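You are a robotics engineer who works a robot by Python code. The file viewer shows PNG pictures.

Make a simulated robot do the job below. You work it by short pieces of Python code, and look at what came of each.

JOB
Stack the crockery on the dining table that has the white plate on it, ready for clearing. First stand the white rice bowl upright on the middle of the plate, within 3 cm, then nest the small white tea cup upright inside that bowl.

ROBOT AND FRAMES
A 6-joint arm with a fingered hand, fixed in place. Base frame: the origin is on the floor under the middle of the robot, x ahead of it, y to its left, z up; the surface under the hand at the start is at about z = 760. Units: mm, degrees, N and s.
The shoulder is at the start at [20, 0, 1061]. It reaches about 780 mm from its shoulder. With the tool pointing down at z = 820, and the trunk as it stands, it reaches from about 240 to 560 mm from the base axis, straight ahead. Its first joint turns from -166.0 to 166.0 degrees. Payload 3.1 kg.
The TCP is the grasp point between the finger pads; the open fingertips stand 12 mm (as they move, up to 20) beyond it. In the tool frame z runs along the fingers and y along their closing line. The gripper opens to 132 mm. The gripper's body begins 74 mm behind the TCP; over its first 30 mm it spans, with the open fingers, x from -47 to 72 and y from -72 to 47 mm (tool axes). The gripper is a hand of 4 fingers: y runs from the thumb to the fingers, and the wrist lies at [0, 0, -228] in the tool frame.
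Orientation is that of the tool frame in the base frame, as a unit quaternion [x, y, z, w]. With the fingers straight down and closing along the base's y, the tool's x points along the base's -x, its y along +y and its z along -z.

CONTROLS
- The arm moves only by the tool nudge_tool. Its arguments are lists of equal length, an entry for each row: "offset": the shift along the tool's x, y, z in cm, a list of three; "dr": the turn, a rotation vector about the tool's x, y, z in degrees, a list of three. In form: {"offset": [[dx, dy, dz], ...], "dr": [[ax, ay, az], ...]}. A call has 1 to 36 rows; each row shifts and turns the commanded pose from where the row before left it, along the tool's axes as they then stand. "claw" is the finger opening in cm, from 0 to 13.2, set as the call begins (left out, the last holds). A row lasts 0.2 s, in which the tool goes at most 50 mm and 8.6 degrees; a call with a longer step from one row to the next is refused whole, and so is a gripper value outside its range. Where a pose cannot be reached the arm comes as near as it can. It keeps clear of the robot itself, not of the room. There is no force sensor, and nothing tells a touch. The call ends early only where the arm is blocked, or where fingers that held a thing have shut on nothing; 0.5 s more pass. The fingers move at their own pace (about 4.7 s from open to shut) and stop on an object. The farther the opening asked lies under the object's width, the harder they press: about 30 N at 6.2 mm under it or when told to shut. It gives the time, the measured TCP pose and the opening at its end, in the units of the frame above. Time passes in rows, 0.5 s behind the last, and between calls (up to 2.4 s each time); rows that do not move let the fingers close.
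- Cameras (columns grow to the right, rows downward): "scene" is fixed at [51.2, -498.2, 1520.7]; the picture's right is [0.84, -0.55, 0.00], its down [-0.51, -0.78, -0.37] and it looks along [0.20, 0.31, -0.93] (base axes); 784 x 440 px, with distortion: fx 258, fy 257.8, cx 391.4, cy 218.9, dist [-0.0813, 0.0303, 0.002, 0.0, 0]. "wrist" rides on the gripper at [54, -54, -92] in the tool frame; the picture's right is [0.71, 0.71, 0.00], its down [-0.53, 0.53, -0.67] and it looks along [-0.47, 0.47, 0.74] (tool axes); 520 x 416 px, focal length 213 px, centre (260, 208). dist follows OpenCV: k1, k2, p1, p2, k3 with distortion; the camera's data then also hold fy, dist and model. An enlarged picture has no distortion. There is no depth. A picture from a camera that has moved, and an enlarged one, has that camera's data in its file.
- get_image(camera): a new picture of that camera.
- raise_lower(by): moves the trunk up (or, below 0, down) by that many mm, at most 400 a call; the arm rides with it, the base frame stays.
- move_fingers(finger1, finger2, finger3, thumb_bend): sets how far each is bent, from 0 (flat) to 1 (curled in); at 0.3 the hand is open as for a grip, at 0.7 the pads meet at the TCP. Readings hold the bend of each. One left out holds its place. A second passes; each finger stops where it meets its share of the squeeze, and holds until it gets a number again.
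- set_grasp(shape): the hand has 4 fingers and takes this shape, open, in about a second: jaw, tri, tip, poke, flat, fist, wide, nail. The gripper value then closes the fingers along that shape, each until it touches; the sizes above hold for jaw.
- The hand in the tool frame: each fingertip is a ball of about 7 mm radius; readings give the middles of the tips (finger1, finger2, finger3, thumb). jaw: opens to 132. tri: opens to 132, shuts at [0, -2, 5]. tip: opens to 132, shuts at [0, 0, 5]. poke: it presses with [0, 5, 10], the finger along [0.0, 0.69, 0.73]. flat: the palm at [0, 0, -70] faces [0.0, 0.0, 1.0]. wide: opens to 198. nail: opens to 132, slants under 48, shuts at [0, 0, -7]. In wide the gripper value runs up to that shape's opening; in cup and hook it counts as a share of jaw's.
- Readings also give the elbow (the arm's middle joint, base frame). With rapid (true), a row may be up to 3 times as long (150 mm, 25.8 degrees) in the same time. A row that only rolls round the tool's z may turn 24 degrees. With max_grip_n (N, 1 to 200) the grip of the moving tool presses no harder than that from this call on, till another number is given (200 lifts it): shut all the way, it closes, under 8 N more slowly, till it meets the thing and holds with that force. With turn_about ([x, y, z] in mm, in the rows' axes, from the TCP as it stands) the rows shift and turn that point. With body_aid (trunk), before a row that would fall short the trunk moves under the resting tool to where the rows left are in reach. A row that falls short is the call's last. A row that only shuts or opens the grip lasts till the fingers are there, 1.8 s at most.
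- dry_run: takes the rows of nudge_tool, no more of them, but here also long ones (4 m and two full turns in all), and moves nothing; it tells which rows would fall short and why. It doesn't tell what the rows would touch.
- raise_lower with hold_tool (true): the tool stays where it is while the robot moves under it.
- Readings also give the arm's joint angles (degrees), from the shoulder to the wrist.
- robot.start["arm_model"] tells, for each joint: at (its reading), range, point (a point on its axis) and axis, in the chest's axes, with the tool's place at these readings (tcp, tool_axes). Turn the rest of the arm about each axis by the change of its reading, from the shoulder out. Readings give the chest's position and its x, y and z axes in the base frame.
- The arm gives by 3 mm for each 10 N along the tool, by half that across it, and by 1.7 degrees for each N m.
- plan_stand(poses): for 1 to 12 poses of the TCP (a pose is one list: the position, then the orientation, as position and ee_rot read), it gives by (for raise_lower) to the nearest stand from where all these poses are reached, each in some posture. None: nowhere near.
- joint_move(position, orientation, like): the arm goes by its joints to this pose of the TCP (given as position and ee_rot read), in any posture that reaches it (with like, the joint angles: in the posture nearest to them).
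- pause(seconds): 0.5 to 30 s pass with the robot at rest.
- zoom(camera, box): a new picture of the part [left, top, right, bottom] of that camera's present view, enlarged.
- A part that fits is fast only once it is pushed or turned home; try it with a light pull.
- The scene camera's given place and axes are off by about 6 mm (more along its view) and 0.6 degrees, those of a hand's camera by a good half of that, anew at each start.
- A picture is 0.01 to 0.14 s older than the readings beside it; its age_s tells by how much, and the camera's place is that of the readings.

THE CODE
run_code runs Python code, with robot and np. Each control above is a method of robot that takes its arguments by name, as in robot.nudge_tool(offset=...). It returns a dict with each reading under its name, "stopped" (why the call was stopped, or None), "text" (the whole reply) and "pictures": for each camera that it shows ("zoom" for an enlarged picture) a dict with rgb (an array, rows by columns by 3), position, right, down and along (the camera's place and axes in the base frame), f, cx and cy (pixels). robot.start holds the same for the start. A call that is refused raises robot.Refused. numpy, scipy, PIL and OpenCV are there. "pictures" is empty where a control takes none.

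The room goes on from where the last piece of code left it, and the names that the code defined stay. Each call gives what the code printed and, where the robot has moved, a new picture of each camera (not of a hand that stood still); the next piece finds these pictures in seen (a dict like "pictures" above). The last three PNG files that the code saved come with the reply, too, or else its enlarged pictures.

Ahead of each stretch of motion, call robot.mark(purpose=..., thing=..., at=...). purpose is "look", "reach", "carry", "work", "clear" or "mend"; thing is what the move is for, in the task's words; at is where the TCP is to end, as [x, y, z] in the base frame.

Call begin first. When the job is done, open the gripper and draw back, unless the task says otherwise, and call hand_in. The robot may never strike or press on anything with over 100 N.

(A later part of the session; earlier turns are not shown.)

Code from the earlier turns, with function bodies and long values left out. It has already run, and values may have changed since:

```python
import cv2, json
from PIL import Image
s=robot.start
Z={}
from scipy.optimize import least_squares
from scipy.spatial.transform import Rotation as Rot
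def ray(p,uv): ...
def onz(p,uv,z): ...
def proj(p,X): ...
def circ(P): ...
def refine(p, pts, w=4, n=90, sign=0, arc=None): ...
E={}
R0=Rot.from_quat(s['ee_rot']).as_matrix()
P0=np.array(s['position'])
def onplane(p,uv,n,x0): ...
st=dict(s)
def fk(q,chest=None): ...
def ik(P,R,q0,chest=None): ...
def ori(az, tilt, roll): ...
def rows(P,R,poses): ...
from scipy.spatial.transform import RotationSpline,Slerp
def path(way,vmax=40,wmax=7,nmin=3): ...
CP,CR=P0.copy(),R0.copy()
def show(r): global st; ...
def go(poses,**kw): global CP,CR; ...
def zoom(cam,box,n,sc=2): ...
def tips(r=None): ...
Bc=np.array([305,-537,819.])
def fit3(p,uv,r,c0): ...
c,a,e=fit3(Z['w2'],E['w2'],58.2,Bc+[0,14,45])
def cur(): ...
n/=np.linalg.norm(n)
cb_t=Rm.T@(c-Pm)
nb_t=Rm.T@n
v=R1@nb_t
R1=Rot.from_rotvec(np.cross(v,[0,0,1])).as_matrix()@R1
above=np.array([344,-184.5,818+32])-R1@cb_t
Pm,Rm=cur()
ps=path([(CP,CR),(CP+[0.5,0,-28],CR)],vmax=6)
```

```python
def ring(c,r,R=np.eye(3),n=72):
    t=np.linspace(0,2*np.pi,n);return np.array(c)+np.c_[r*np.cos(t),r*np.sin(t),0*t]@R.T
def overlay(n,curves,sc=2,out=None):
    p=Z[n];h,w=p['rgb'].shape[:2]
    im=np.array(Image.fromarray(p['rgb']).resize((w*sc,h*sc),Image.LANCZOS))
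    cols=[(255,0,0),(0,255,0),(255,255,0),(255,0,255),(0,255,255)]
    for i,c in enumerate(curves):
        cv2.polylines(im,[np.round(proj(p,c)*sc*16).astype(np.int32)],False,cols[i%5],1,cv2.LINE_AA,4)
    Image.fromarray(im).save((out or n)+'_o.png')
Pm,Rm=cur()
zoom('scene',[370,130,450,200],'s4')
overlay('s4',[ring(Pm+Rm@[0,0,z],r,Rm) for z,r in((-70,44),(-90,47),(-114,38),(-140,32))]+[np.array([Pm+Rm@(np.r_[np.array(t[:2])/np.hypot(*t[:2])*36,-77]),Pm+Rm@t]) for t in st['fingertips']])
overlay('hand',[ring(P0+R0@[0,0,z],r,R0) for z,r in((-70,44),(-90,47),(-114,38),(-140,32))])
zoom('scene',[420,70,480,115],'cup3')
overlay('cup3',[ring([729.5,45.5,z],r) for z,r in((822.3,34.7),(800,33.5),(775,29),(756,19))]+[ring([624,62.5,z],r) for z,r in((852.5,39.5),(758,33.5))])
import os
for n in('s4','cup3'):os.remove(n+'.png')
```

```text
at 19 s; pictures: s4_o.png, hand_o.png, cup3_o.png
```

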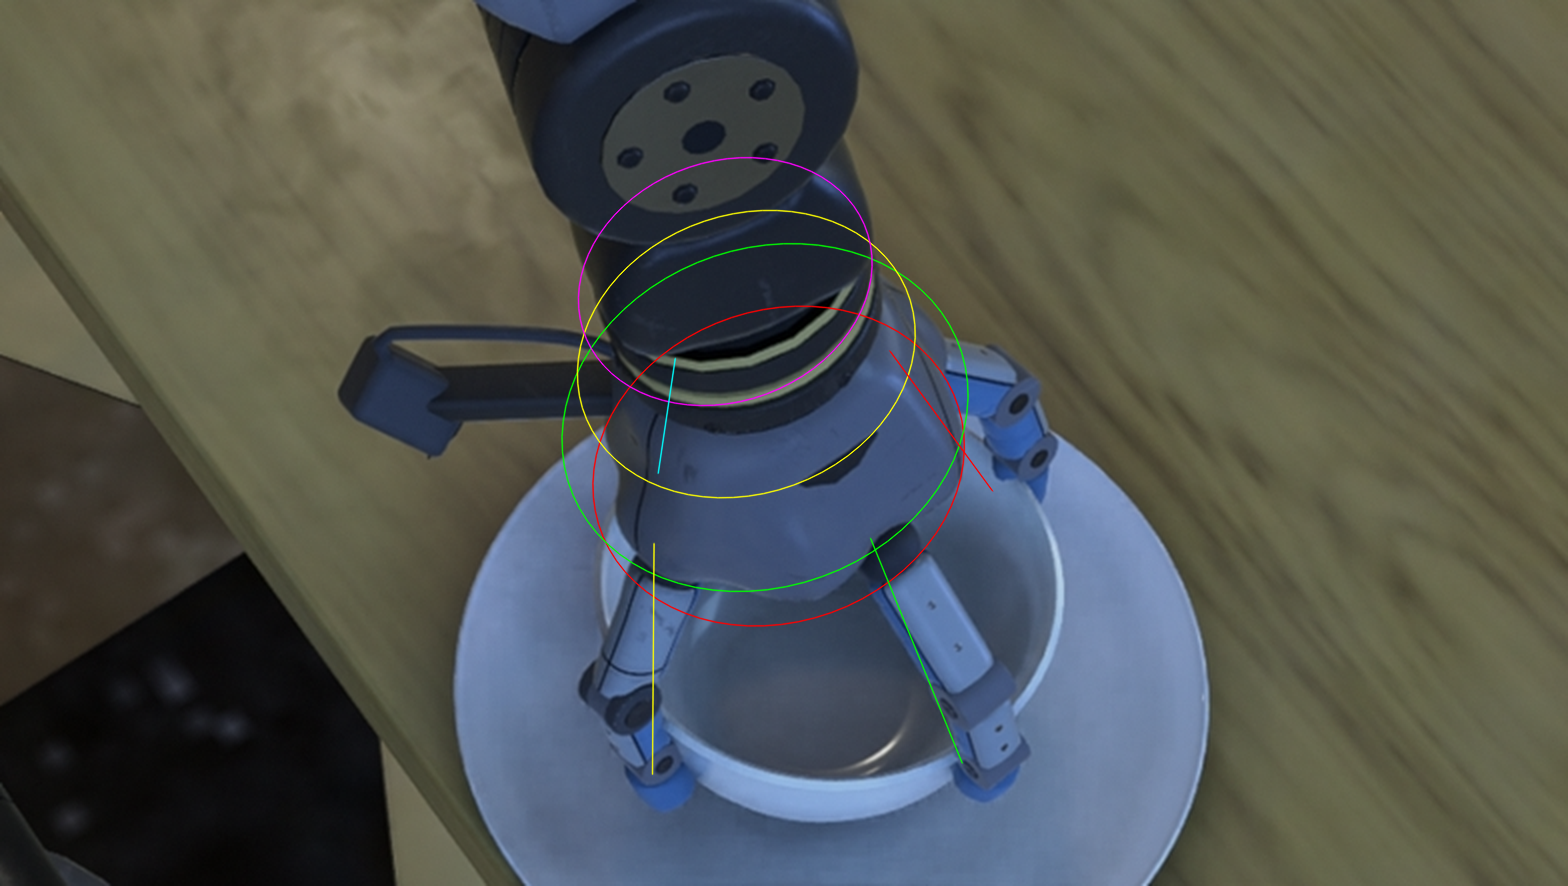

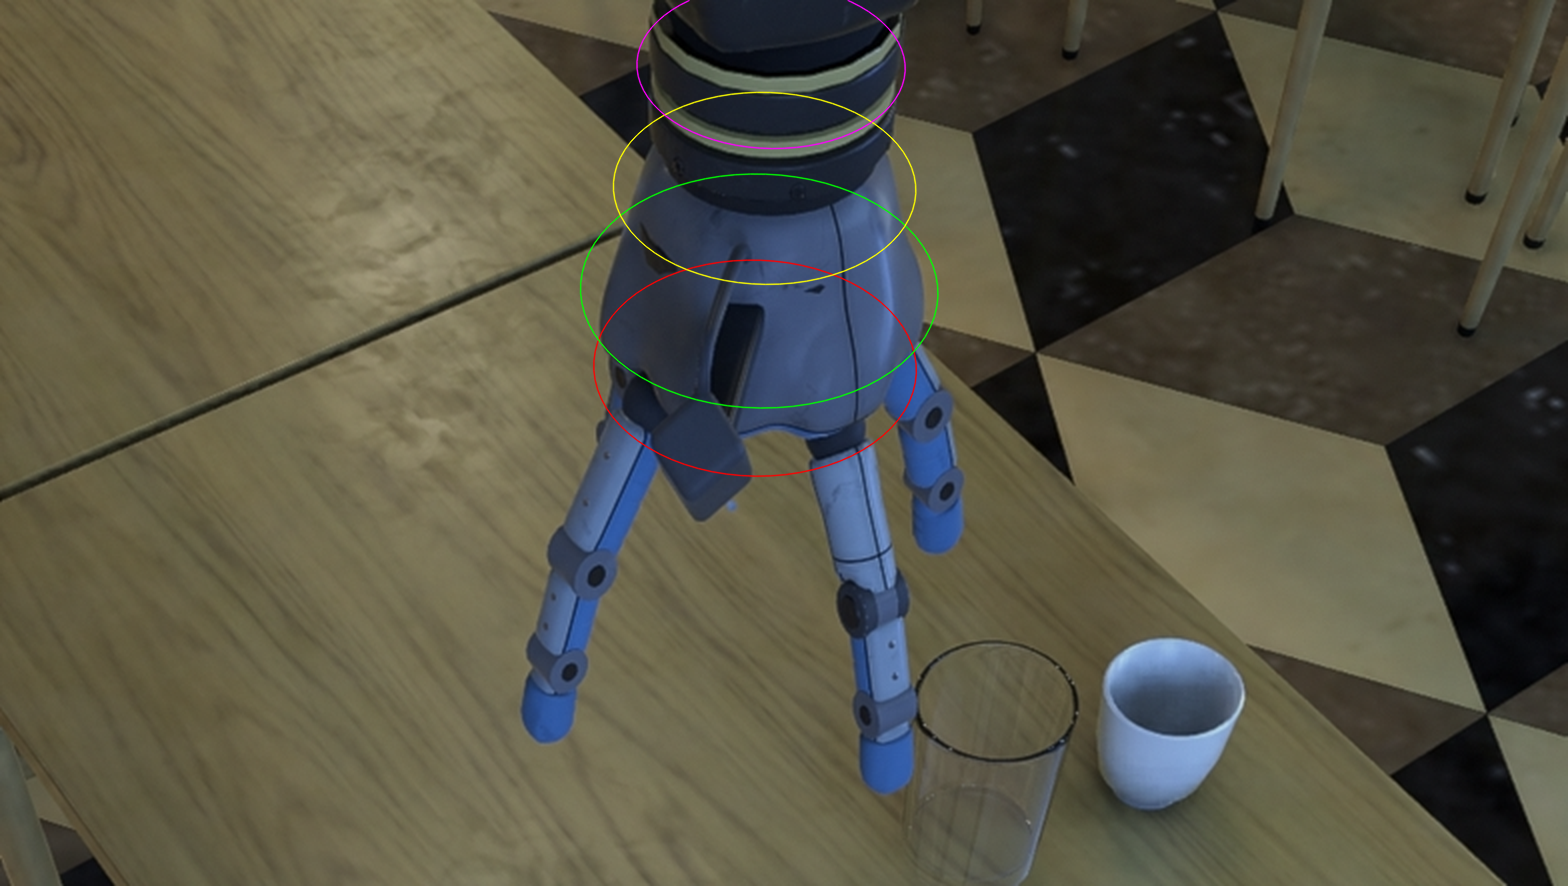

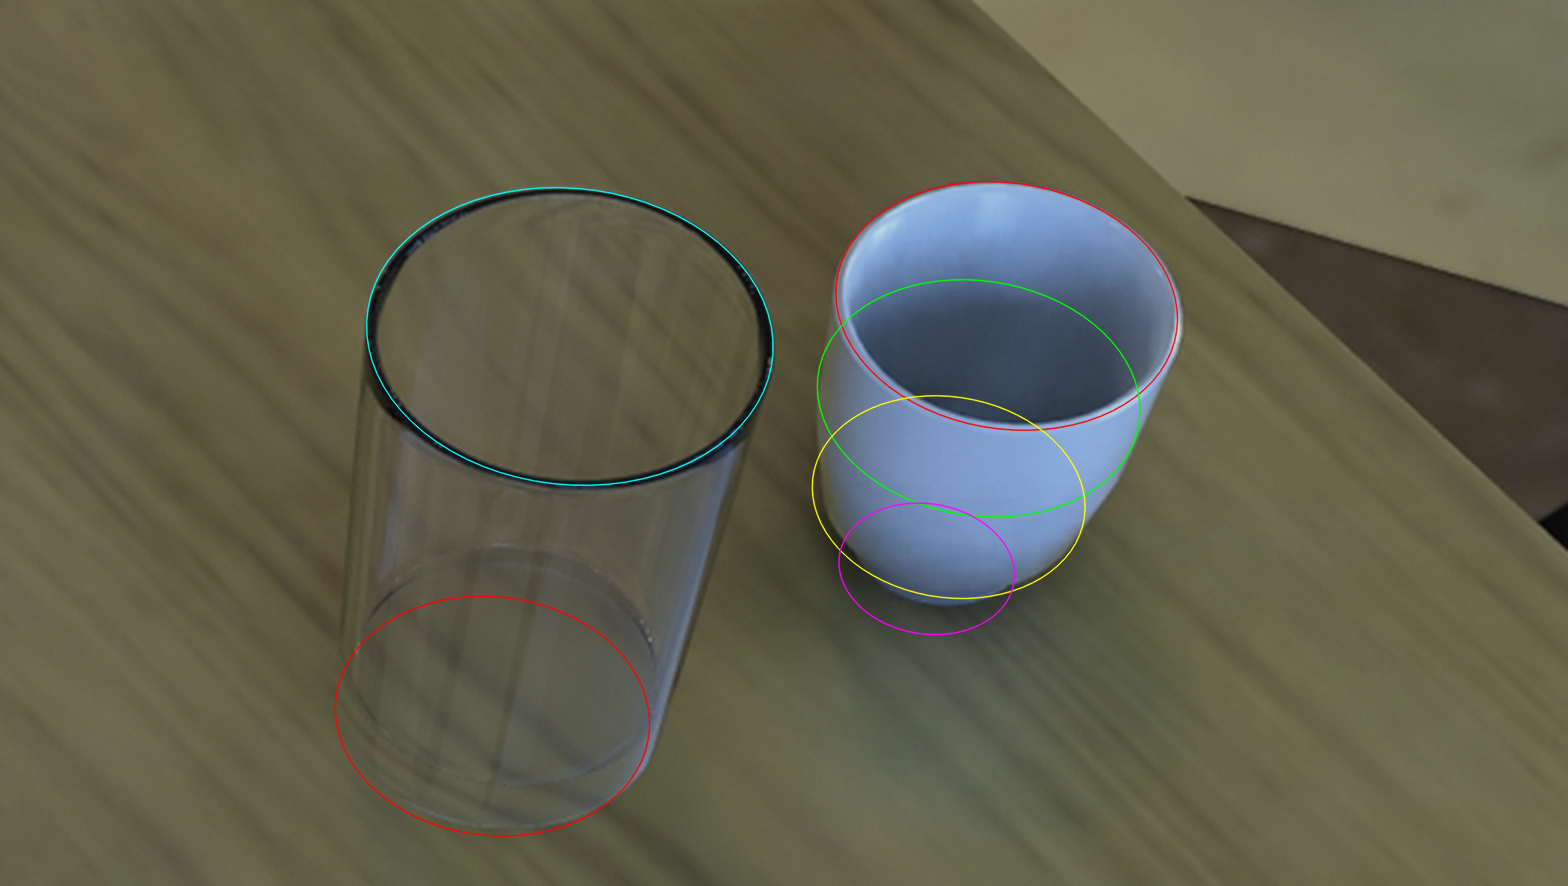

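```python
from scipy.optimize import minimize
DIRS=np.array([[1,0,0],[0,1,0],[-1,0,0],[0,-1,0.]])
def fz(r): return -77+np.sqrt(89.3**2-(r-37)**2)
def finger(i,r):
    b=np.array([37,-77.]);t=np.array([r,fz(r)]);d=(t-b)/np.linalg.norm(t-b);n=np.array([d[1],-d[0]])
    u=np.linspace(0,1,16);pts=b+u[:,None]*(t-b)+(5*np.sin(np.pi*u))[:,None]*n
    return pts[:,:1]*DIRS[i]+pts[:,1:]*[0,0,1],np.interp(u,[0,.5,.8,1],[10,10,8.5,7])
palm=np.vstack([ring([0,0,z],44,n=60) for z in np.arange(-114,-69,4)]+[ring([0,0,z],36,n=40) for z in np.arange(-200,-115,8)])
camp=np.array([[54,-54,-92.]])
def dcyl(X,c,r,top):
    a=np.hypot(X[:,0]-c[0],X[:,1]-c[1])-r;b=X[:,2]-top
    return np.where((a>0)&(b>0),np.hypot(a,b),np.maximum(a,b))
CUP=np.array([733,51,816.]);GL=np.array([626,67,849.]);SH=np.array([20,-0.6])
def clear(P,R,rs):
    o=[dcyl(P+palm@R.T,GL,39.5,GL[2]).min(),dcyl(P+camp@R.T,GL,39.5,GL[2]).min()-22]
    for i,r in enumerate(rs):
        X,rad=finger(i,r);o.append((dcyl(P+X@R.T,GL,39.5,GL[2])-rad).min())
    return np.array(o)
def pinch(az,tilt,phi,M,D=83.5):
    # thumb on the left, finger3 on the right; phi 45 = alike
    rT,r3=D*np.sin(np.radians(phi)),D*np.cos(np.radians(phi))
    a=np.array([0,-rT,fz(rT)]);b=np.array([-r3,0,fz(r3)]);m=(a+b)/2;l=(a-b)/np.linalg.norm(a-b)
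    f=np.array([0,0,1.])-l*l[2];f/=np.linalg.norm(f)
    W=ori(az,tilt,0);R=np.c_[W[:,1],W[:,2],np.cross(W[:,1],W[:,2])]@np.c_[l,f,np.cross(l,f)].T
    return M-R@m,R,rT,r3,m
from scipy.optimize import brentq
def solve(az,phi,M,rad=547):
    g=lambda t:(lambda o:np.linalg.norm((o[0]-228*o[1][:,2])[:2]-SH)-rad)(pinch(az,t,phi,M))
    return brentq(g,20,95)
M=CUP-[0,0,7]
for phi in (35,45,52,58,65):
    for az in (-15,-8,0,4,8,12,16,22,28):
        try:t=solve(az,phi,M)
        except Exception: continue
        P,R,rT,r3,m=pinch(az,t,phi,M)
        print(phi,az,round(t,1),clear(P,R,[72,72,r3+9,rT+9]).round(1))
```

```text
35 -15 58.2 [ 0.2 49.8 62.2 61.7  7.7 12.1]
35 -8 55.3 [ 1.8 43.3 62.3 66.6 15.7  9.4]
35 0 53.8 [ 3.5 35.4 60.7 70.1 22.8  5. ]
35 4 53.6 [ 3.8 31.3 59.3 71.2 26.   2.9]
35 8 53.7 [ 3.8 27.3 57.7 71.9 28.7  0. ]
35 12 54.3 [ 3.5 23.7 55.8 72.3 31.3 -2.7]
35 16 55.2 [ 3.  20.5 53.7 72.2 33.9 -5.2]
35 22 57.5 [ 1.9 17.  50.2 71.3 37.6 -8.7]
35 28 61.3 [ -0.9  11.9  45.7  69.4  41.4 -10.6]
45 -15 58.6 [-0.1 54.2 64.3 60.2  5.3 15.1]
45 -8 55.8 [ 3.3 49.7 65.9 66.2 14.  13.4]
45 0 54.3 [ 5.8 43.5 65.7 71.2 22.2  9.8]
45 4 54.1 [ 6.6 40.2 64.9 73.1 25.9  7.5]
45 8 54.2 [ 7.  36.8 63.9 74.5 29.2  5.1]
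45 12 54.8 [ 7.2 33.6 62.5 75.6 32.4  2.8]
45 16 55.7 [ 7.2 30.7 60.8 76.3 35.5  0.4]
45 22 58.0 [ 6.5 27.2 57.6 76.6 40.1 -3.2]
45 28 61.7 [ 4.8 22.9 53.4 75.9 44.8 -6.1]
52 -15 58.4 [-1.1 56.2 64.1 57.1  2.5 15.8]
52 -8 55.6 [ 2.7 52.9 66.6 64.1 11.5 14.7]
52 0 54.0 [ 6.1 47.8 67.3 70.2 20.6 11.8]
52 4 53.8 [ 7.3 45.  67.  72.7 24.5  9.7]
52 8 54.0 [ 8.1 42.  66.4 74.7 28.3  7.7]
52 12 54.5 [ 8.8 39.1 65.4 76.4 32.   5.6]
52 16 55.4 [ 9.2 36.2 64.1 77.7 35.6  3.1]
52 22 57.7 [ 9.2 32.7 61.3 78.9 40.9 -0.3]
52 28 61.5 [ 8.5 28.8 57.4 79.2 46.5 -2.6]
58 -15 57.8 [-2.9 57.2 62.9 53.5 -0.6 15.7]
58 -8 54.9 [ 1.1 54.8 66.  61.3  8.8 15.1]
58 0 53.4 [ 5.5 50.6 67.6 68.4 18.3 12.8]
58 4 53.2 [ 7.  48.1 67.7 71.3 22.7 11. ]
58 8 53.4 [ 8.1 45.4 67.4 73.9 26.9  9.1]
58 12 54.0 [ 9.  42.7 66.8 76.1 31.   7.2]
58 16 54.9 [ 9.8 39.9 65.8 77.9 35.1  4.9]
58 22 57.2 [10.5 36.2 63.5 79.9 41.2  1.7]
58 28 61.0 [10.7 32.5 60.  81.1 47.6 -0.5]
65 -15 56.4 [-5.1 57.4 60.4 48.4 -5.1 14.8]
65 -8 53.7 [-0.4 56.  64.3 57.2  5.1 14.9]
65 0 52.3 [ 3.3 52.6 66.7 65.4 15.1 13.1]
65 4 52.2 [ 5.2 50.5 67.2 68.9 20.  11.7]
65 8 52.4 [ 7.  48.1 67.4 72.1 24.8 10. ]
65 12 53.0 [ 8.5 45.6 67.1 74.8 29.5  8.4]
65 16 54.0 [ 9.7 43.  66.5 77.3 34.2  6.3]
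65 22 56.4 [11.1 39.1 64.8 80.3 41.2  3.5]
65 28 60.4 [12.2 35.2 61.9 82.6 48.7  1.7]
at 19 s; pictures: none, as the robot has not moved
```

```python
tl=solve(4,45,M);Pg,Rg,rT,r3,m_t=pinch(4,tl,45,M);print(tl,Pg,m_t,np.abs(Rg-ori(4,tl,-135)).max())
up=CP+[-4,3,52]
way=[(CP,CR),(up,CR),(np.array([420,-140,935.]),ori(-22,20,-70)),(np.array([600,-30,975.]),ori(-4,38,-112)),(Pg+[-6,0,105],Rg)]
ps=path(way,vmax=42,wmax=8)
q=np.array(st['joint angles'])
for p,R in ps:
    q,e=ik(p,R,q);print(p.round(),q.round(),round(e,1),clear(p,R,[77]*4).min().round(),min((dcyl(p+finger(i,77)[0]@R.T,[343,-185],58.4,826)-finger(i,77)[1]).min() for i in range(4)).round())
print(len(ps),robot.dry_run(**rows(CP,CR,ps))['text'])
ch=np.array(st['chest position'])-[0,0,60]
q0=q.copy()
for azb in (-10,5,20,35,50):
    Pb,Rb2,_,_,_=pinch(azb,tl,45,np.array([343,-185,826.]))
    pp=path([(Pg,Rg),(Pg+[0,0,70],Rg),(Pb+[0,0,80],Rb2),(Pb,Rb2)])
    q=q0.copy();Q=[]
    for p,R in pp:
        q,e=ik(p,R,q,ch);Q.append(np.r_[q,e])
    Q=np.array(Q);print(azb,Q[-1].round(),'min j5',Q[:,5].min().round(),'maxstep',np.abs(np.diff(Q,axis=0)).max(0).round())
```

```text
54.07746271811448 [749.73  52.17 848.4 ] [-29.52 -29.52   9.54] 1.6653345369377348e-16
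[ 340. -184.  812.] [ 28.  34.   0. 123. -13.  10. -20.] 0.0 275.0 4.0
[ 338. -183.  829.] [ 28.  31.   0. 124. -11.  13. -23.] 0.0 276.0 9.0
[ 337. -181.  860.] [ 28.  25.   0. 124.  -8.  18. -26.] 0.0 276.0 22.0
[ 355. -171.  894.] [ 26.  20.   0. 122.  -5.  24. -25.] 0.0 263.0 43.0
[ 386. -157.  918.] [ 22.  19.   0. 118.  -3.  26. -21.] 0.0 241.0 62.0
[ 420. -140.  935.] [ 19.  20.   0. 113.  -3.  27. -15.] 0.0 207.0 74.0
[ 454. -121.  948.] [ 15.  22.   0. 108.  -2.  27.  -7.] 0.0 174.0 85.0
[ 488. -100.  958.] [ 12.  24.   0. 103.  -2.  27.   0.] 0.0 147.0 110.0
[523. -78. 967.] [ 9. 27.  0. 98. -1. 25.  8.] 0.0 131.0 144.0
[558. -56. 972.] [ 6. 31.  0. 92. -2. 24. 16.] 0.0 127.0 184.0
[593. -34. 975.] [ 3. 35.  0. 85. -2. 22. 24.] 0.0 100.0 215.0
[629. -13. 974.] [ 1. 41.  0. 77. -3. 20. 31.] 0.0 74.0 245.0
[665.   8. 971.] [-1. 48.  0. 68. -3. 19. 36.] 0.0 67.0 276.0
[699.  27. 965.] [-3. 56.  0. 57. -2. 18. 41.] 0.0 62.0 306.0
[726.  42. 958.] [-4. 64.  0. 45. -1. 19. 44.] 0.0 63.0 330.0
[741.  50. 954.] [-4. 70.  0. 35. -1. 22. 45.] 0.0 70.0 343.0
[744.  52. 953.] [-4. 71.  0. 32. -1. 22. 46.] 0.0 72.0 346.0
17 every row is in reach
fingertips at the last pose, as now bent (base frame): [[772.0, 101.0, 989.0], [774.0, 13.0, 982.0], [727.0, 11.0, 918.0], [720.0, 91.0, 917.0]]
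-10 [  45.   18.    0.  146.  137.   42. -122.    0.] min j5 2.0 maxstep [ 8. 12.  0. 23. 73. 10. 74.  0.]
5 [  52.   22.    0.  139.  109.   46. -113.    0.] min j5 7.0 maxstep [ 9. 12.  0. 23. 47. 10. 48.  0.]
20 [  56.   26.    0.  130.   86.   52. -105.    0.] min j5 10.0 maxstep [ 8. 12.  0. 23. 33. 10. 35.  0.]
35 [  56.   32.    0.  118.   69.   60. -100.    0.] min j5 13.0 maxstep [ 7. 12.  0. 22. 32.  9. 36.  0.]
50 [ 55.  38.   0. 107.  56.  70. -98.   0.] min j5 15.0 maxstep [ 6. 12.  0. 22. 30.  7. 34.  0.]
at 19 s; pictures: scene, wrist
```

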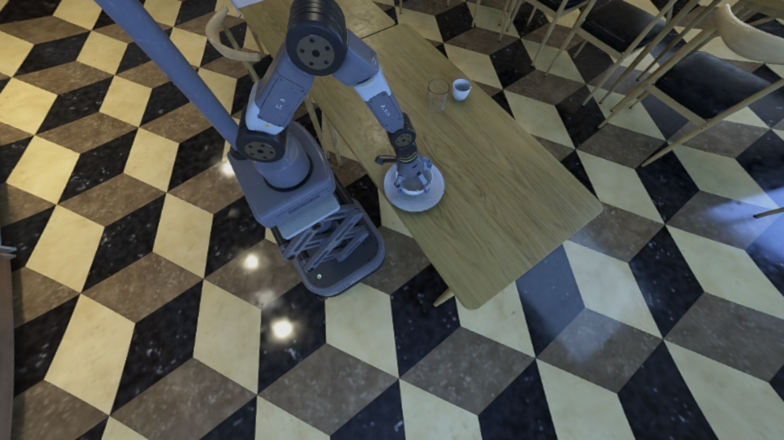

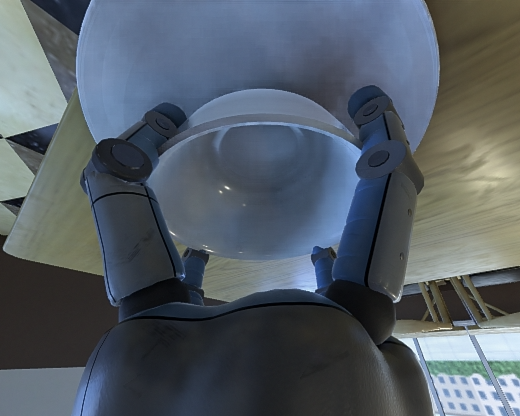

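```python
robot.mark(purpose='clear',thing='white rice bowl',at=up.round().tolist())
r=go([(CP,CR)],claw=14.6)
assert r['gripper_width']>140
r=go(path([(CP,CR),(up,CR)],vmax=24))
zoom('wrist',[110,0,410,240],'w5')
robot.mark(purpose='reach',thing='small white tea cup',at=Pg.round().tolist())
ps=path(way[1:],vmax=42,wmax=8)
r=go(ps,claw=12.8)
zoom('scene',[375,135,455,220],'s5');
```

```text
stopped None
clock 20.6
position [339.0, -184.4, 809.3]
ee_rot [0.672, 0.732, 0.007, 0.113]
gripper_width 145.8
shape wide
bend [0.21, 0.23, 0.23, 0.11]
fingertips [[82.7, -0.5, 0.2], [0.9, 80.2, 0.7], [-80.5, -0.3, 1.5], [0.2, -79.9, 1.9]]
joint angles [28.8, 34.3, 0.0, 123.0, -12.4, 10.1, -21.7]
chest position [0.7, 0.1, 1060.6]
err [-2.01 -0.58  0.97] [ 0.05  0.25 -0.09]
stopped None
clock 21.9
position [335.3, -181.9, 860.5]
ee_rot [0.672, 0.732, 0.008, 0.113]
gripper_width 145.5
shape wide
bend [0.24, 0.23, 0.24, 0.15]
fingertips [[79.1, 0.0, 1.2], [0.9, 80.2, 0.7], [-78.3, -0.1, 0.9], [-0.1, -79.2, 1.6]]
joint angles [28.7, 24.2, 0.0, 124.3, -6.8, 18.8, -27.3]
chest position [0.7, 0.1, 1060.6]
err [-1.71 -1.08  0.17] [ 0.14  0.17 -0.07]
stopped None
clock 25.4
position [744.6, 51.2, 952.5]
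ee_rot [0.81, 0.373, 0.424, 0.158]
gripper_width 127.4
shape wide
bend [0.31, 0.31, 0.31, 0.31]
fingertips [[70.4, -0.4, 4.9], [0.1, 70.6, 5.2], [-70.6, 0.9, 5.5], [-0.2, -70.9, 5.2]]
joint angles [-4.0, 69.6, 0.0, 35.2, 0.2, 21.2, 44.5]
chest position [2.2, 0.4, 1060.1]
err [ 0.87 -0.97 -0.9 ] [-0.15  0.26  0.38]
at 25 s; pictures: scene, wrist, w5.png, s5.png
```

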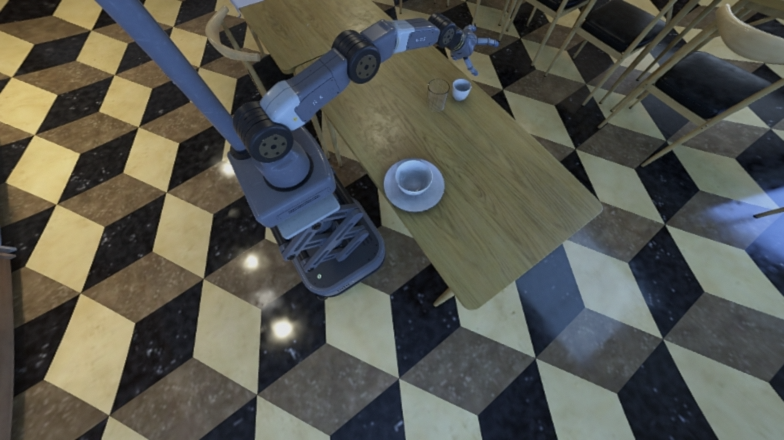

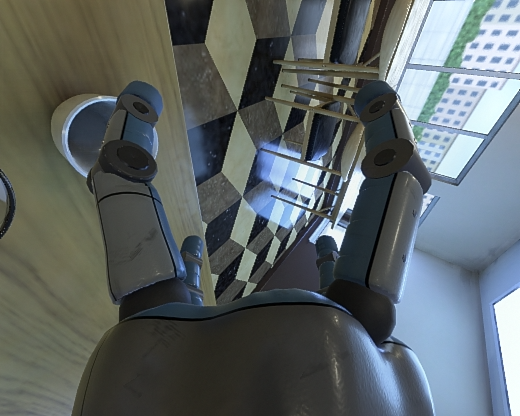

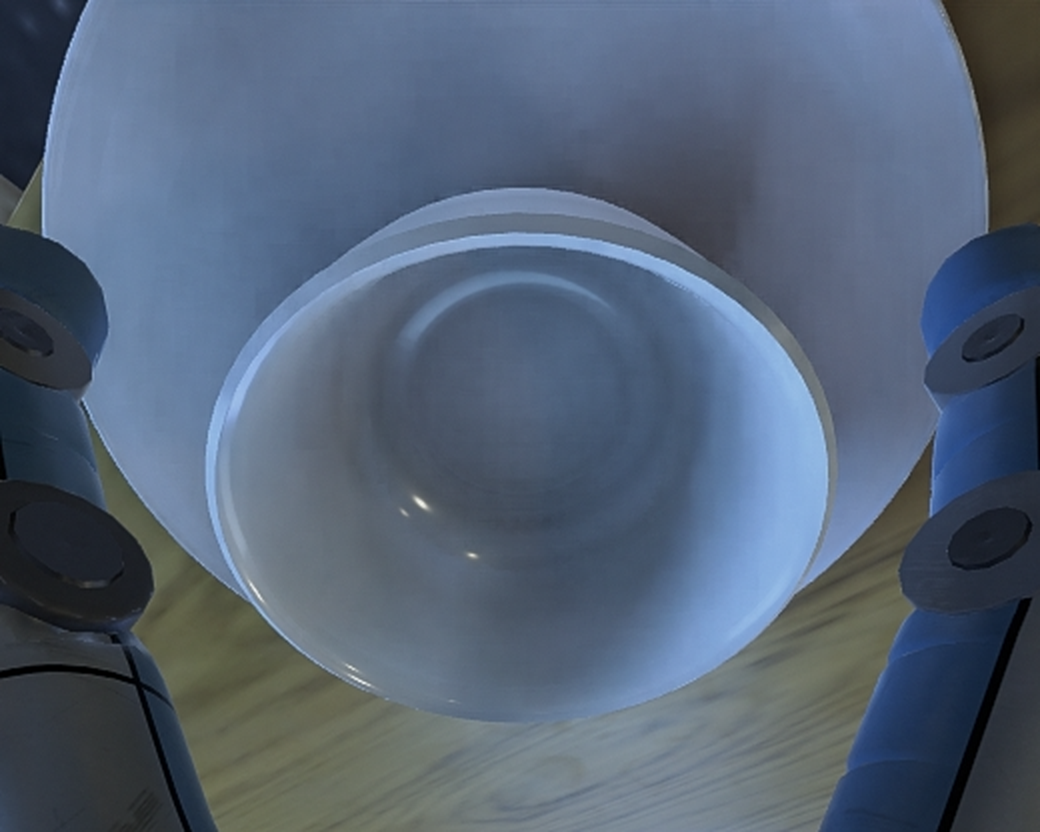

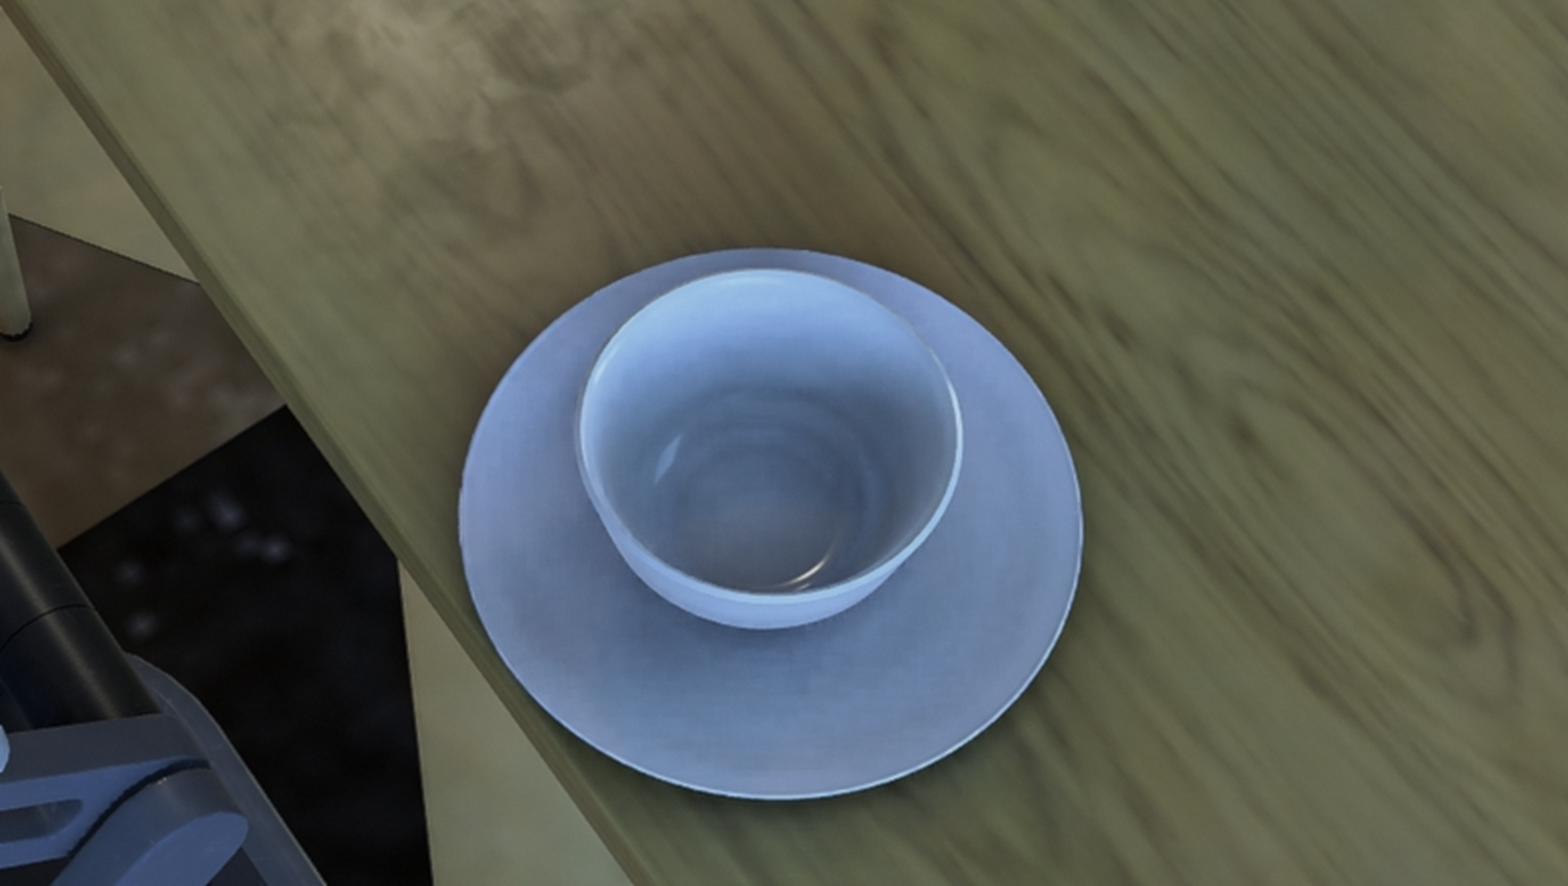

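```python
zoom('wrist',[0,85,200,245],'w6')
def trunk(by):
    global CP
    r=robot.raise_lower(by=by);show(r);CP=CP+[0,0,by];print('err',np.array(r['position'])-CP);return r
r=trunk(-60)
zoom('wrist',[0,85,300,325],'w7');zoom('scene',[410,25,520,120],'s7');
```

```text
stopped None
clock 26.8
position [743.1, 52.6, 894.3]
ee_rot [0.809, 0.372, 0.425, 0.159]
gripper_width 127.4
shape wide
bend [0.31, 0.31, 0.31, 0.31]
fingertips [[70.4, -0.4, 4.9], [0.1, 70.6, 5.2], [-70.6, 0.9, 5.5], [-0.2, -70.9, 5.2]]
joint angles [-4.0, 69.5, 0.0, 35.1, 0.1, 21.2, 44.6]
chest position [1.3, 0.3, 1000.2]
err [-0.63  0.43  0.9 ]
at 27 s; pictures: scene, wrist, w6.png, w7.png, s7.png
```

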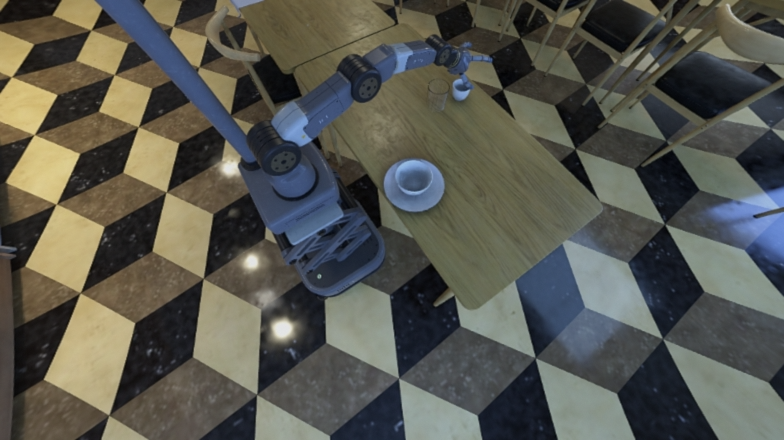

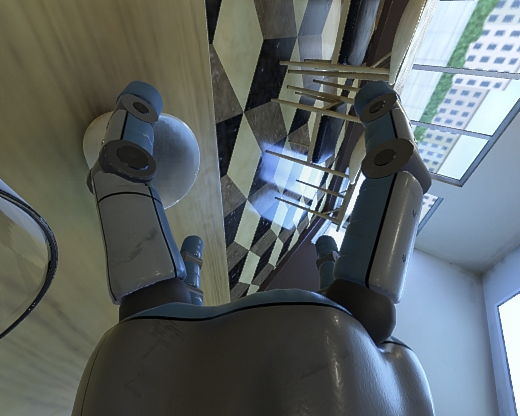

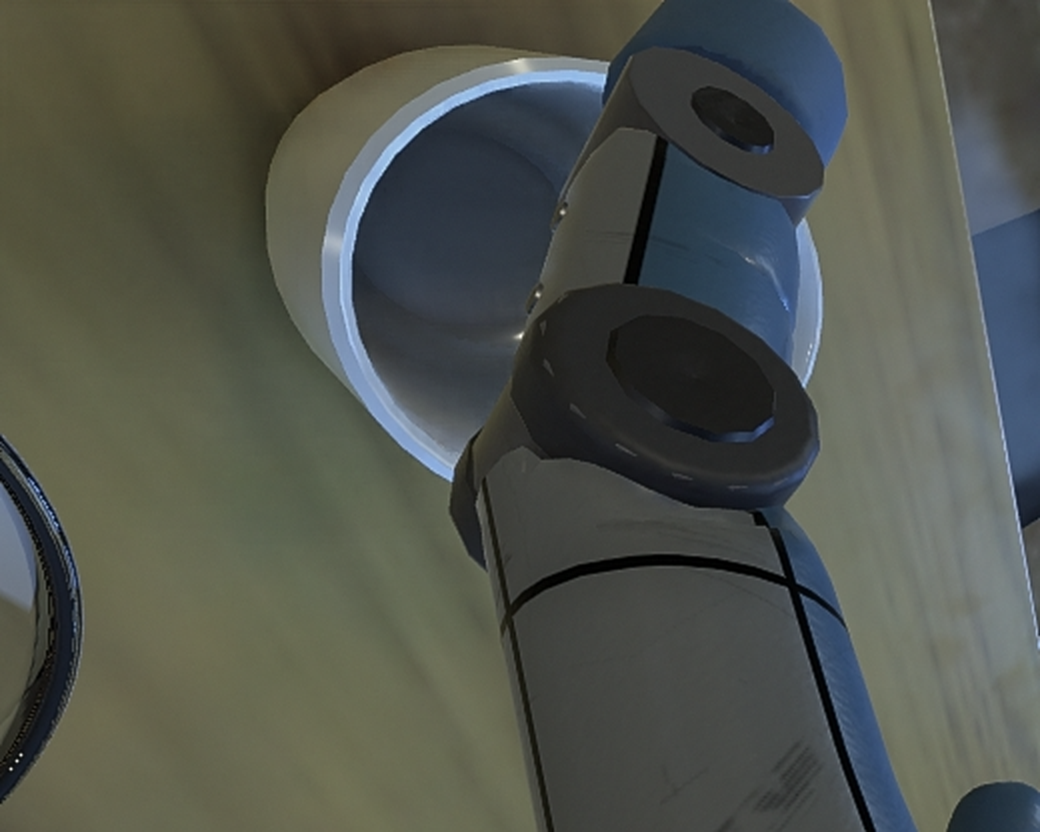

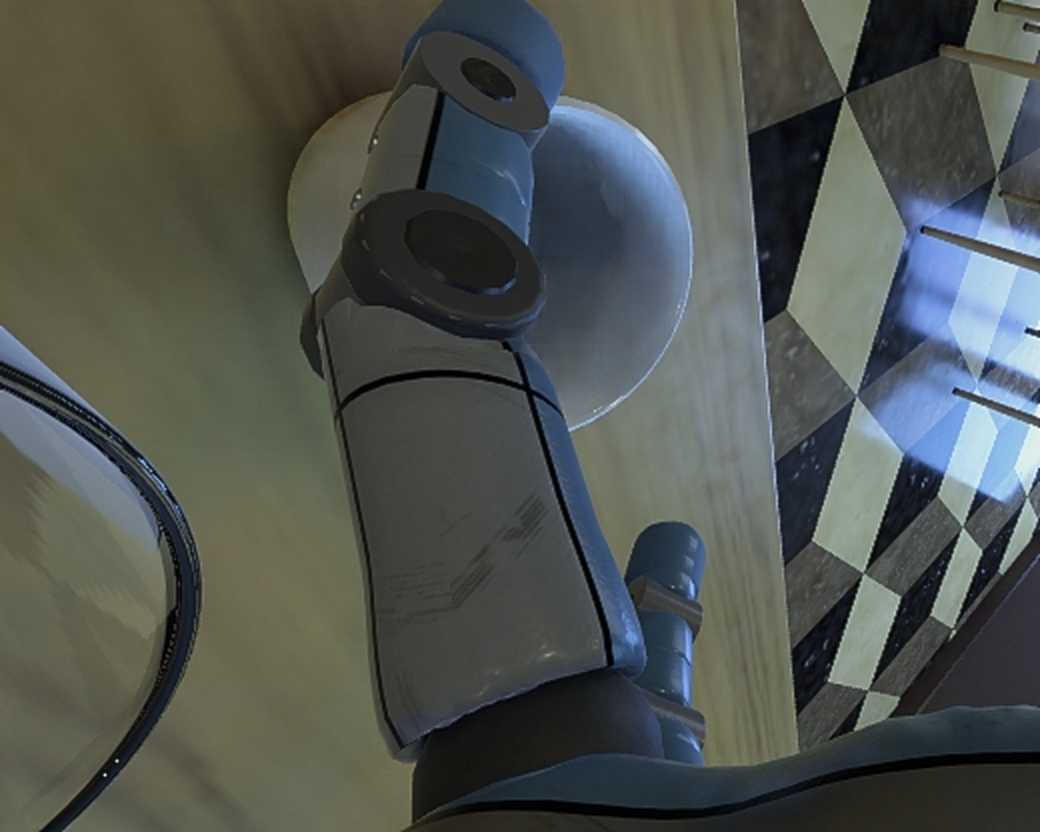

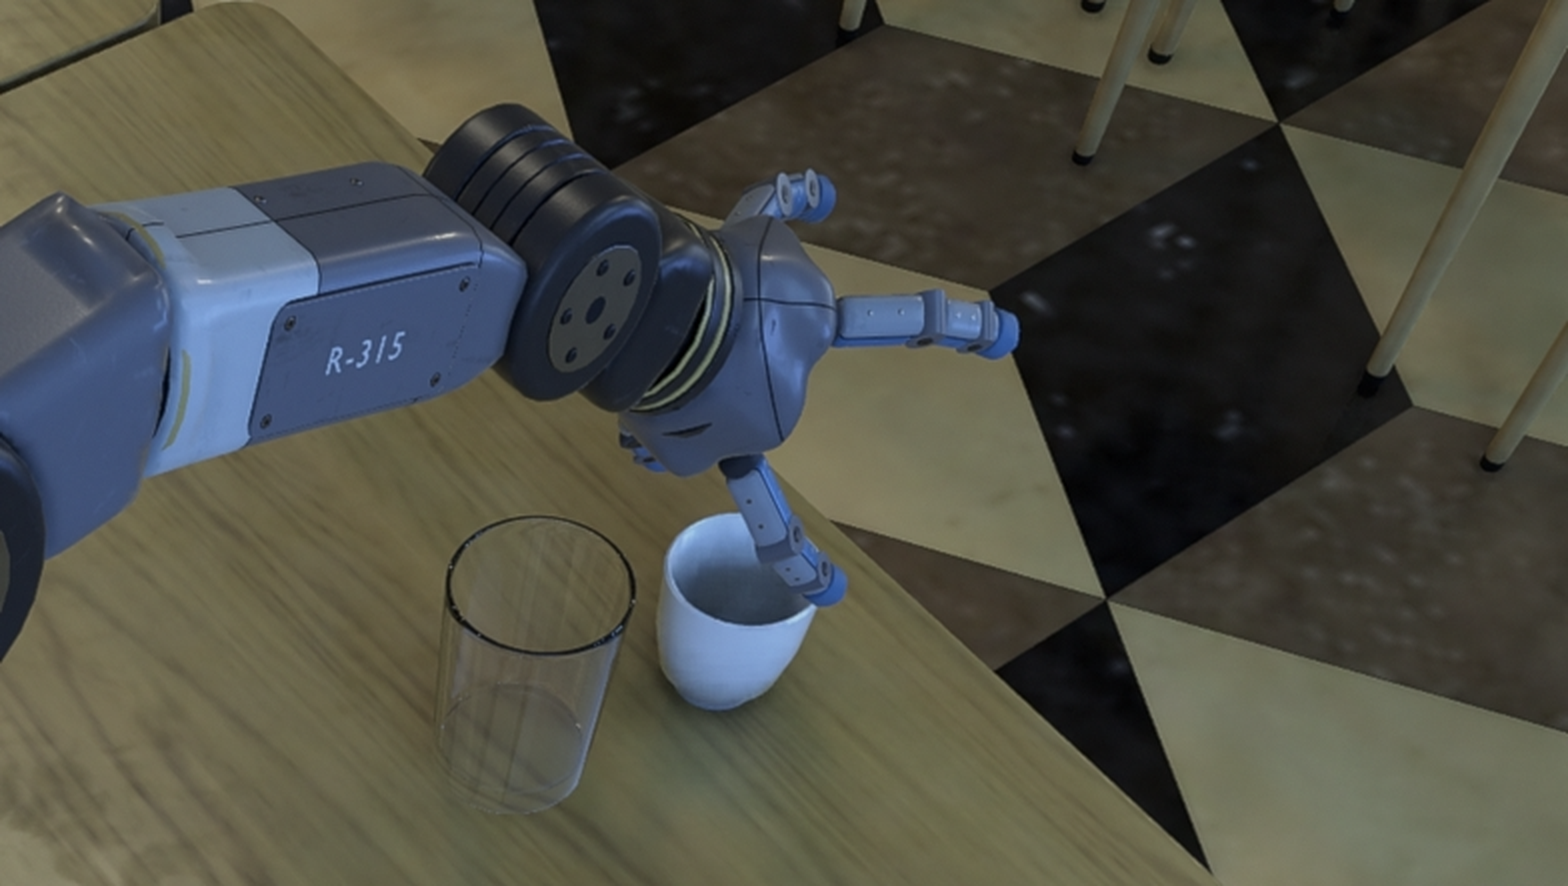

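```python
E['w6c']=np.array([(600,60),(530,58),(465,72),(400,111),(352,168),(325,230),(323,300),(345,370),(390,437),(447,480),(806,224),(823,300),(809,382)])/2
E['w7c']=np.array([(565,96),(620,117),(668,166),(693,250),(678,325),(630,394),(573,430)])/2
E['w6g']=np.array([(2,436),(50,505),(76,570),(84,630),(70,700),(35,765),(3,801)])/2
E['w7g']=np.array([(3,361),(70,395),(130,442),(180,505),(201,580),(190,660),(150,738),(105,795),(66,829)])/2
E['c3']=np.array([(834,290),(862,229),(920,193),(995,182),(1080,198),(1150,246),(1183,320),(1160,380),(1100,421),(1020,434),(930,415),(862,363)])/2
E['g3']=np.array([(368,328),(400,255),(470,206),(560,189),(660,207),(740,262),(773,345),(745,425),(675,474),(585,490),(480,467),(400,405)])/2
E['w5b']=np.array([(205,480),(225,380),(290,297),(400,232),(520,213),(640,231),(750,293),(815,380),(837,475),(805,585),(720,669),(620,711),(520,722),(420,711),(320,668),(240,590)])/2
E['s5b']=np.array([(576,425),(605,345),(680,284),(760,267),(850,286),(930,347),(964,440),(935,527),(860,587),(780,604),(690,583),(608,515)])/2
E['w5p']=np.array([(86,2),(57,85),(42,200),(90,418),(165,530),(235,593),(943,2),(972,85),(989,200),(932,438),(870,526),(810,583)])/2
circs=dict(cup=[733,51,815,33.2],glass=[626,67,848,38],b0=[305,-537,817,56.5],b1=[343,-185,825,56.5],plate=[343,-185,777,99])
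rho=dict(cup=1.7,glass=1.5,b0=2,b1=2,plate=1)
obs=[('cup','w6','w6c'),('cup','w7','w7c'),('cup','wcup','wcup'),('cup','cup3','c3'),('glass','w6','w6g'),('glass','w7','w7g'),('glass','cup3','g3'),('glass','wcup','wglass'),
('b0','bowl','bowl'),('b0','wb','wb'),('b0','w0','w0'),('b1','w5','w5b'),('b1','s5','s5b'),('plate','plate','plate'),('plate','wplate','wplate'),('plate','w5','w5p'),('plate','w3f','w3f')]
T0=P0+np.array(s['fingertips'])@R0.T;T7=tips()
Tb=tips(dict(position=[294.7,-516.4,893.2],ee_rot=[0.795,0.588,-0.023,0.145],fingertips=[[86.4,0.3,-3.3],[-0.3,86.5,-2.8],[-86.0,-0.4,-3.1],[-0.6,-84.7,-3.0]]))
pobs=[('s7',T7[:3],np.array([(815,196),(996,334),(825,584)])/2),('hand',T0[[0,2,3]],np.array([(548,717),(937,529),(886,767)])/2),('sb',Tb[1:],np.array([(1041,326),(900,694),(504,515)])/2),('wf',T0[[2,1]],np.array([(428,638),(868,638)])/2.5),('w7',T7[[2]],np.array([(670,556)])/2)]
groups={'wcup':0,'wplate':0,'wf':0,'wb':1,'w0':2,'w3f':3,'w5':4,'w6':5,'w7':6}
def corr(p,x):
    C=np.c_[p['right'],p['down'],p['along']];C2=C@Rot.from_rotvec(x[3:],degrees=True).as_matrix()
    q=dict(p);q.update(position=p['position']+C@x[:3],right=C2[:,0],down=C2[:,1],along=C2[:,2]);return q
def raydist(p,uv,c,n=(0,0,1)):
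    n=np.array(n,float);n/=np.linalg.norm(n)
    Rn=Rot.align_vectors([n],[[0,0,1]])[0].as_matrix()
    X=ring(c[:3],c[3],Rn,n=361);d=ray(p,uv);d/=np.linalg.norm(d,axis=1)[:,None]
    V=X-p['position'];t=d@V.T;D2=(V**2).sum(1)[None]-t**2;i=D2.argmin(1)
    rad=X[i]-c[:3];tan=np.cross(n,rad);nn=np.cross(tan,d);nn/=np.linalg.norm(nn,axis=1)[:,None];nn*=np.sign((nn*rad).sum(1))[:,None]
    return ((p['position']-X[i])*nn).sum(1)
names=list(circs)
def cam(n,x): return corr(Z[n],x[6:12]+x[12+6*groups[n]:18+6*groups[n]]) if n in groups else corr(Z[n],x[:6])
def res(x):
    o=[x[:6]/[5,5,8,.5,.5,.5],x[6:12]/[3,3,3,.35,.35,.35],x[12:54]/np.tile([.7,.7,.7,.15,.15,.15],7)]
    cc=dict(zip(names,x[54:].reshape(-1,4)))
    for c,n,e in obs:
        uv=E[e][::max(1,len(E[e])//12)]
        o.append((raydist(cam(n,x),uv,cc[c])-(0.3 if e=='wglass' else rho[c]))/.5)
    for n,X,uv in pobs:
        p=cam(n,x);dist=(X-p['position'])@p['along'];o.append(((proj(p,X)-uv)*dist[:,None]/p['f']).ravel()/1.2)
    o.append([(cc['b0'][3]-cc['b1'][3])*10])
    return np.concatenate(o)
x0=np.r_[np.zeros(54),np.ravel([circs[n] for n in names])]
o=least_squares(res,x0,loss='soft_l1',diff_step=None);XB=o.x
sd=np.sqrt(np.diag(np.linalg.inv(o.jac.T@o.jac)))
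print(XB[:6],XB[6:12],np.std(o.fun))
for i,n in enumerate(names):print(n,XB[54+4*i:58+4*i],sd[54+4*i:58+4*i])
print(XB[12:54].reshape(-1,6))
```

```text
[ 1.22 -0.31 -2.93 -0.01 -0.37  0.08] [ 0.86 -0.5  -5.49 -0.31 -0.16  0.05] 0.6732322308078865
cup [731.59  51.51 817.05  33.67] [0.87 0.68 0.94 0.15]
glass [623.63  66.61 850.02  38.21] [0.73 0.69 0.83 0.18]
b0 [ 303.46 -533.51  819.74   56.8 ] [0.73 0.73 1.18 0.18]
b1 [ 338.13 -181.99  825.44   56.78] [0.69 0.56 1.06 0.17]
plate [ 340.53 -185.02  778.87   98.77] [0.68 0.56 1.11 0.23]
[[-0.   -0.15 -0.04  0.12  0.    0.04]
 [ 0.09 -0.22 -0.48  0.02  0.01  0.01]
 [ 0.14 -0.12 -0.49 -0.1   0.   -0.02]
 [ 0.19  0.02  1.   -0.03  0.01 -0.01]
 [ 0.27  0.3   0.4   0.02 -0.02 -0.06]
 [-0.32 -0.18  0.03  0.01 -0.04  0.02]
 [-0.36  0.36 -0.28 -0.08 -0.    0.03]]
at 27 s; pictures: none, as the robot has not moved
```

```python
CUP=np.array([731.6,51.5,818.7]);GL=np.array([623.6,66.6,851.5])
M=CUP+[0.5,0,-7.8]
tl=solve(4,45,M,rad=546);Pg,Rg,rT,r3,m_t=pinch(4,tl,45,M,D=84)
print(tl,Pg,clear(Pg,Rg,[71]*4),ik(Pg,Rg,st['joint angles']))
ps=path([(CP,CR),(Pg+[0,0,18],Rg),(Pg,Rg)],vmax=9)
t=robot.dry_run(**rows(CP,CR,ps))['text'];print(len(ps),t)
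assert t.startswith('every')
robot.mark(purpose='reach',thing='small white tea cup',at=Pg.round().tolist())
r=go(ps);print(tips())
zoom('wrist',[0,60,440,412],'w8');zoom('scene',[415,40,505,120],'s8');
```

```text
54.123521036818495 [749.02  52.68 850.47] [ 7.03 40.67 65.38 73.3  26.05  8.43] (array([-4.21, 78.9 ,  0.  , 25.89, -0.47, 21.04, 45.56]), np.float64(4.249656429307739e-13))
9 every row is in reach
fingertips at the last pose, as now bent (base frame): [[778.0, 104.0, 888.0], [784.0, 4.0, 887.0], [726.0, 0.0, 806.0], [719.0, 100.0, 806.0]]
stopped None
clock 29.2
position [748.1, 52.0, 849.3]
ee_rot [0.81, 0.372, 0.424, 0.16]
gripper_width 127.4
shape wide
bend [0.31, 0.31, 0.31, 0.31]
fingertips [[70.4, -0.4, 4.9], [0.1, 70.6, 5.2], [-70.6, 0.9, 5.5], [-0.2, -70.9, 5.2]]
joint angles [-4.0, 76.8, 0.0, 30.0, 0.2, 19.2, 44.6]
chest position [1.4, 0.3, 1000.4]
err [-0.92 -0.68 -1.17] [-0.29  0.2   0.19]
[[777.46 104.53 886.16]
 [785.3    4.92 886.87]
 [727.28  -0.43 806.48]
 [719.11  99.79 805.37]]
at 29 s; pictures: scene, wrist, w8.png, s8.png
```

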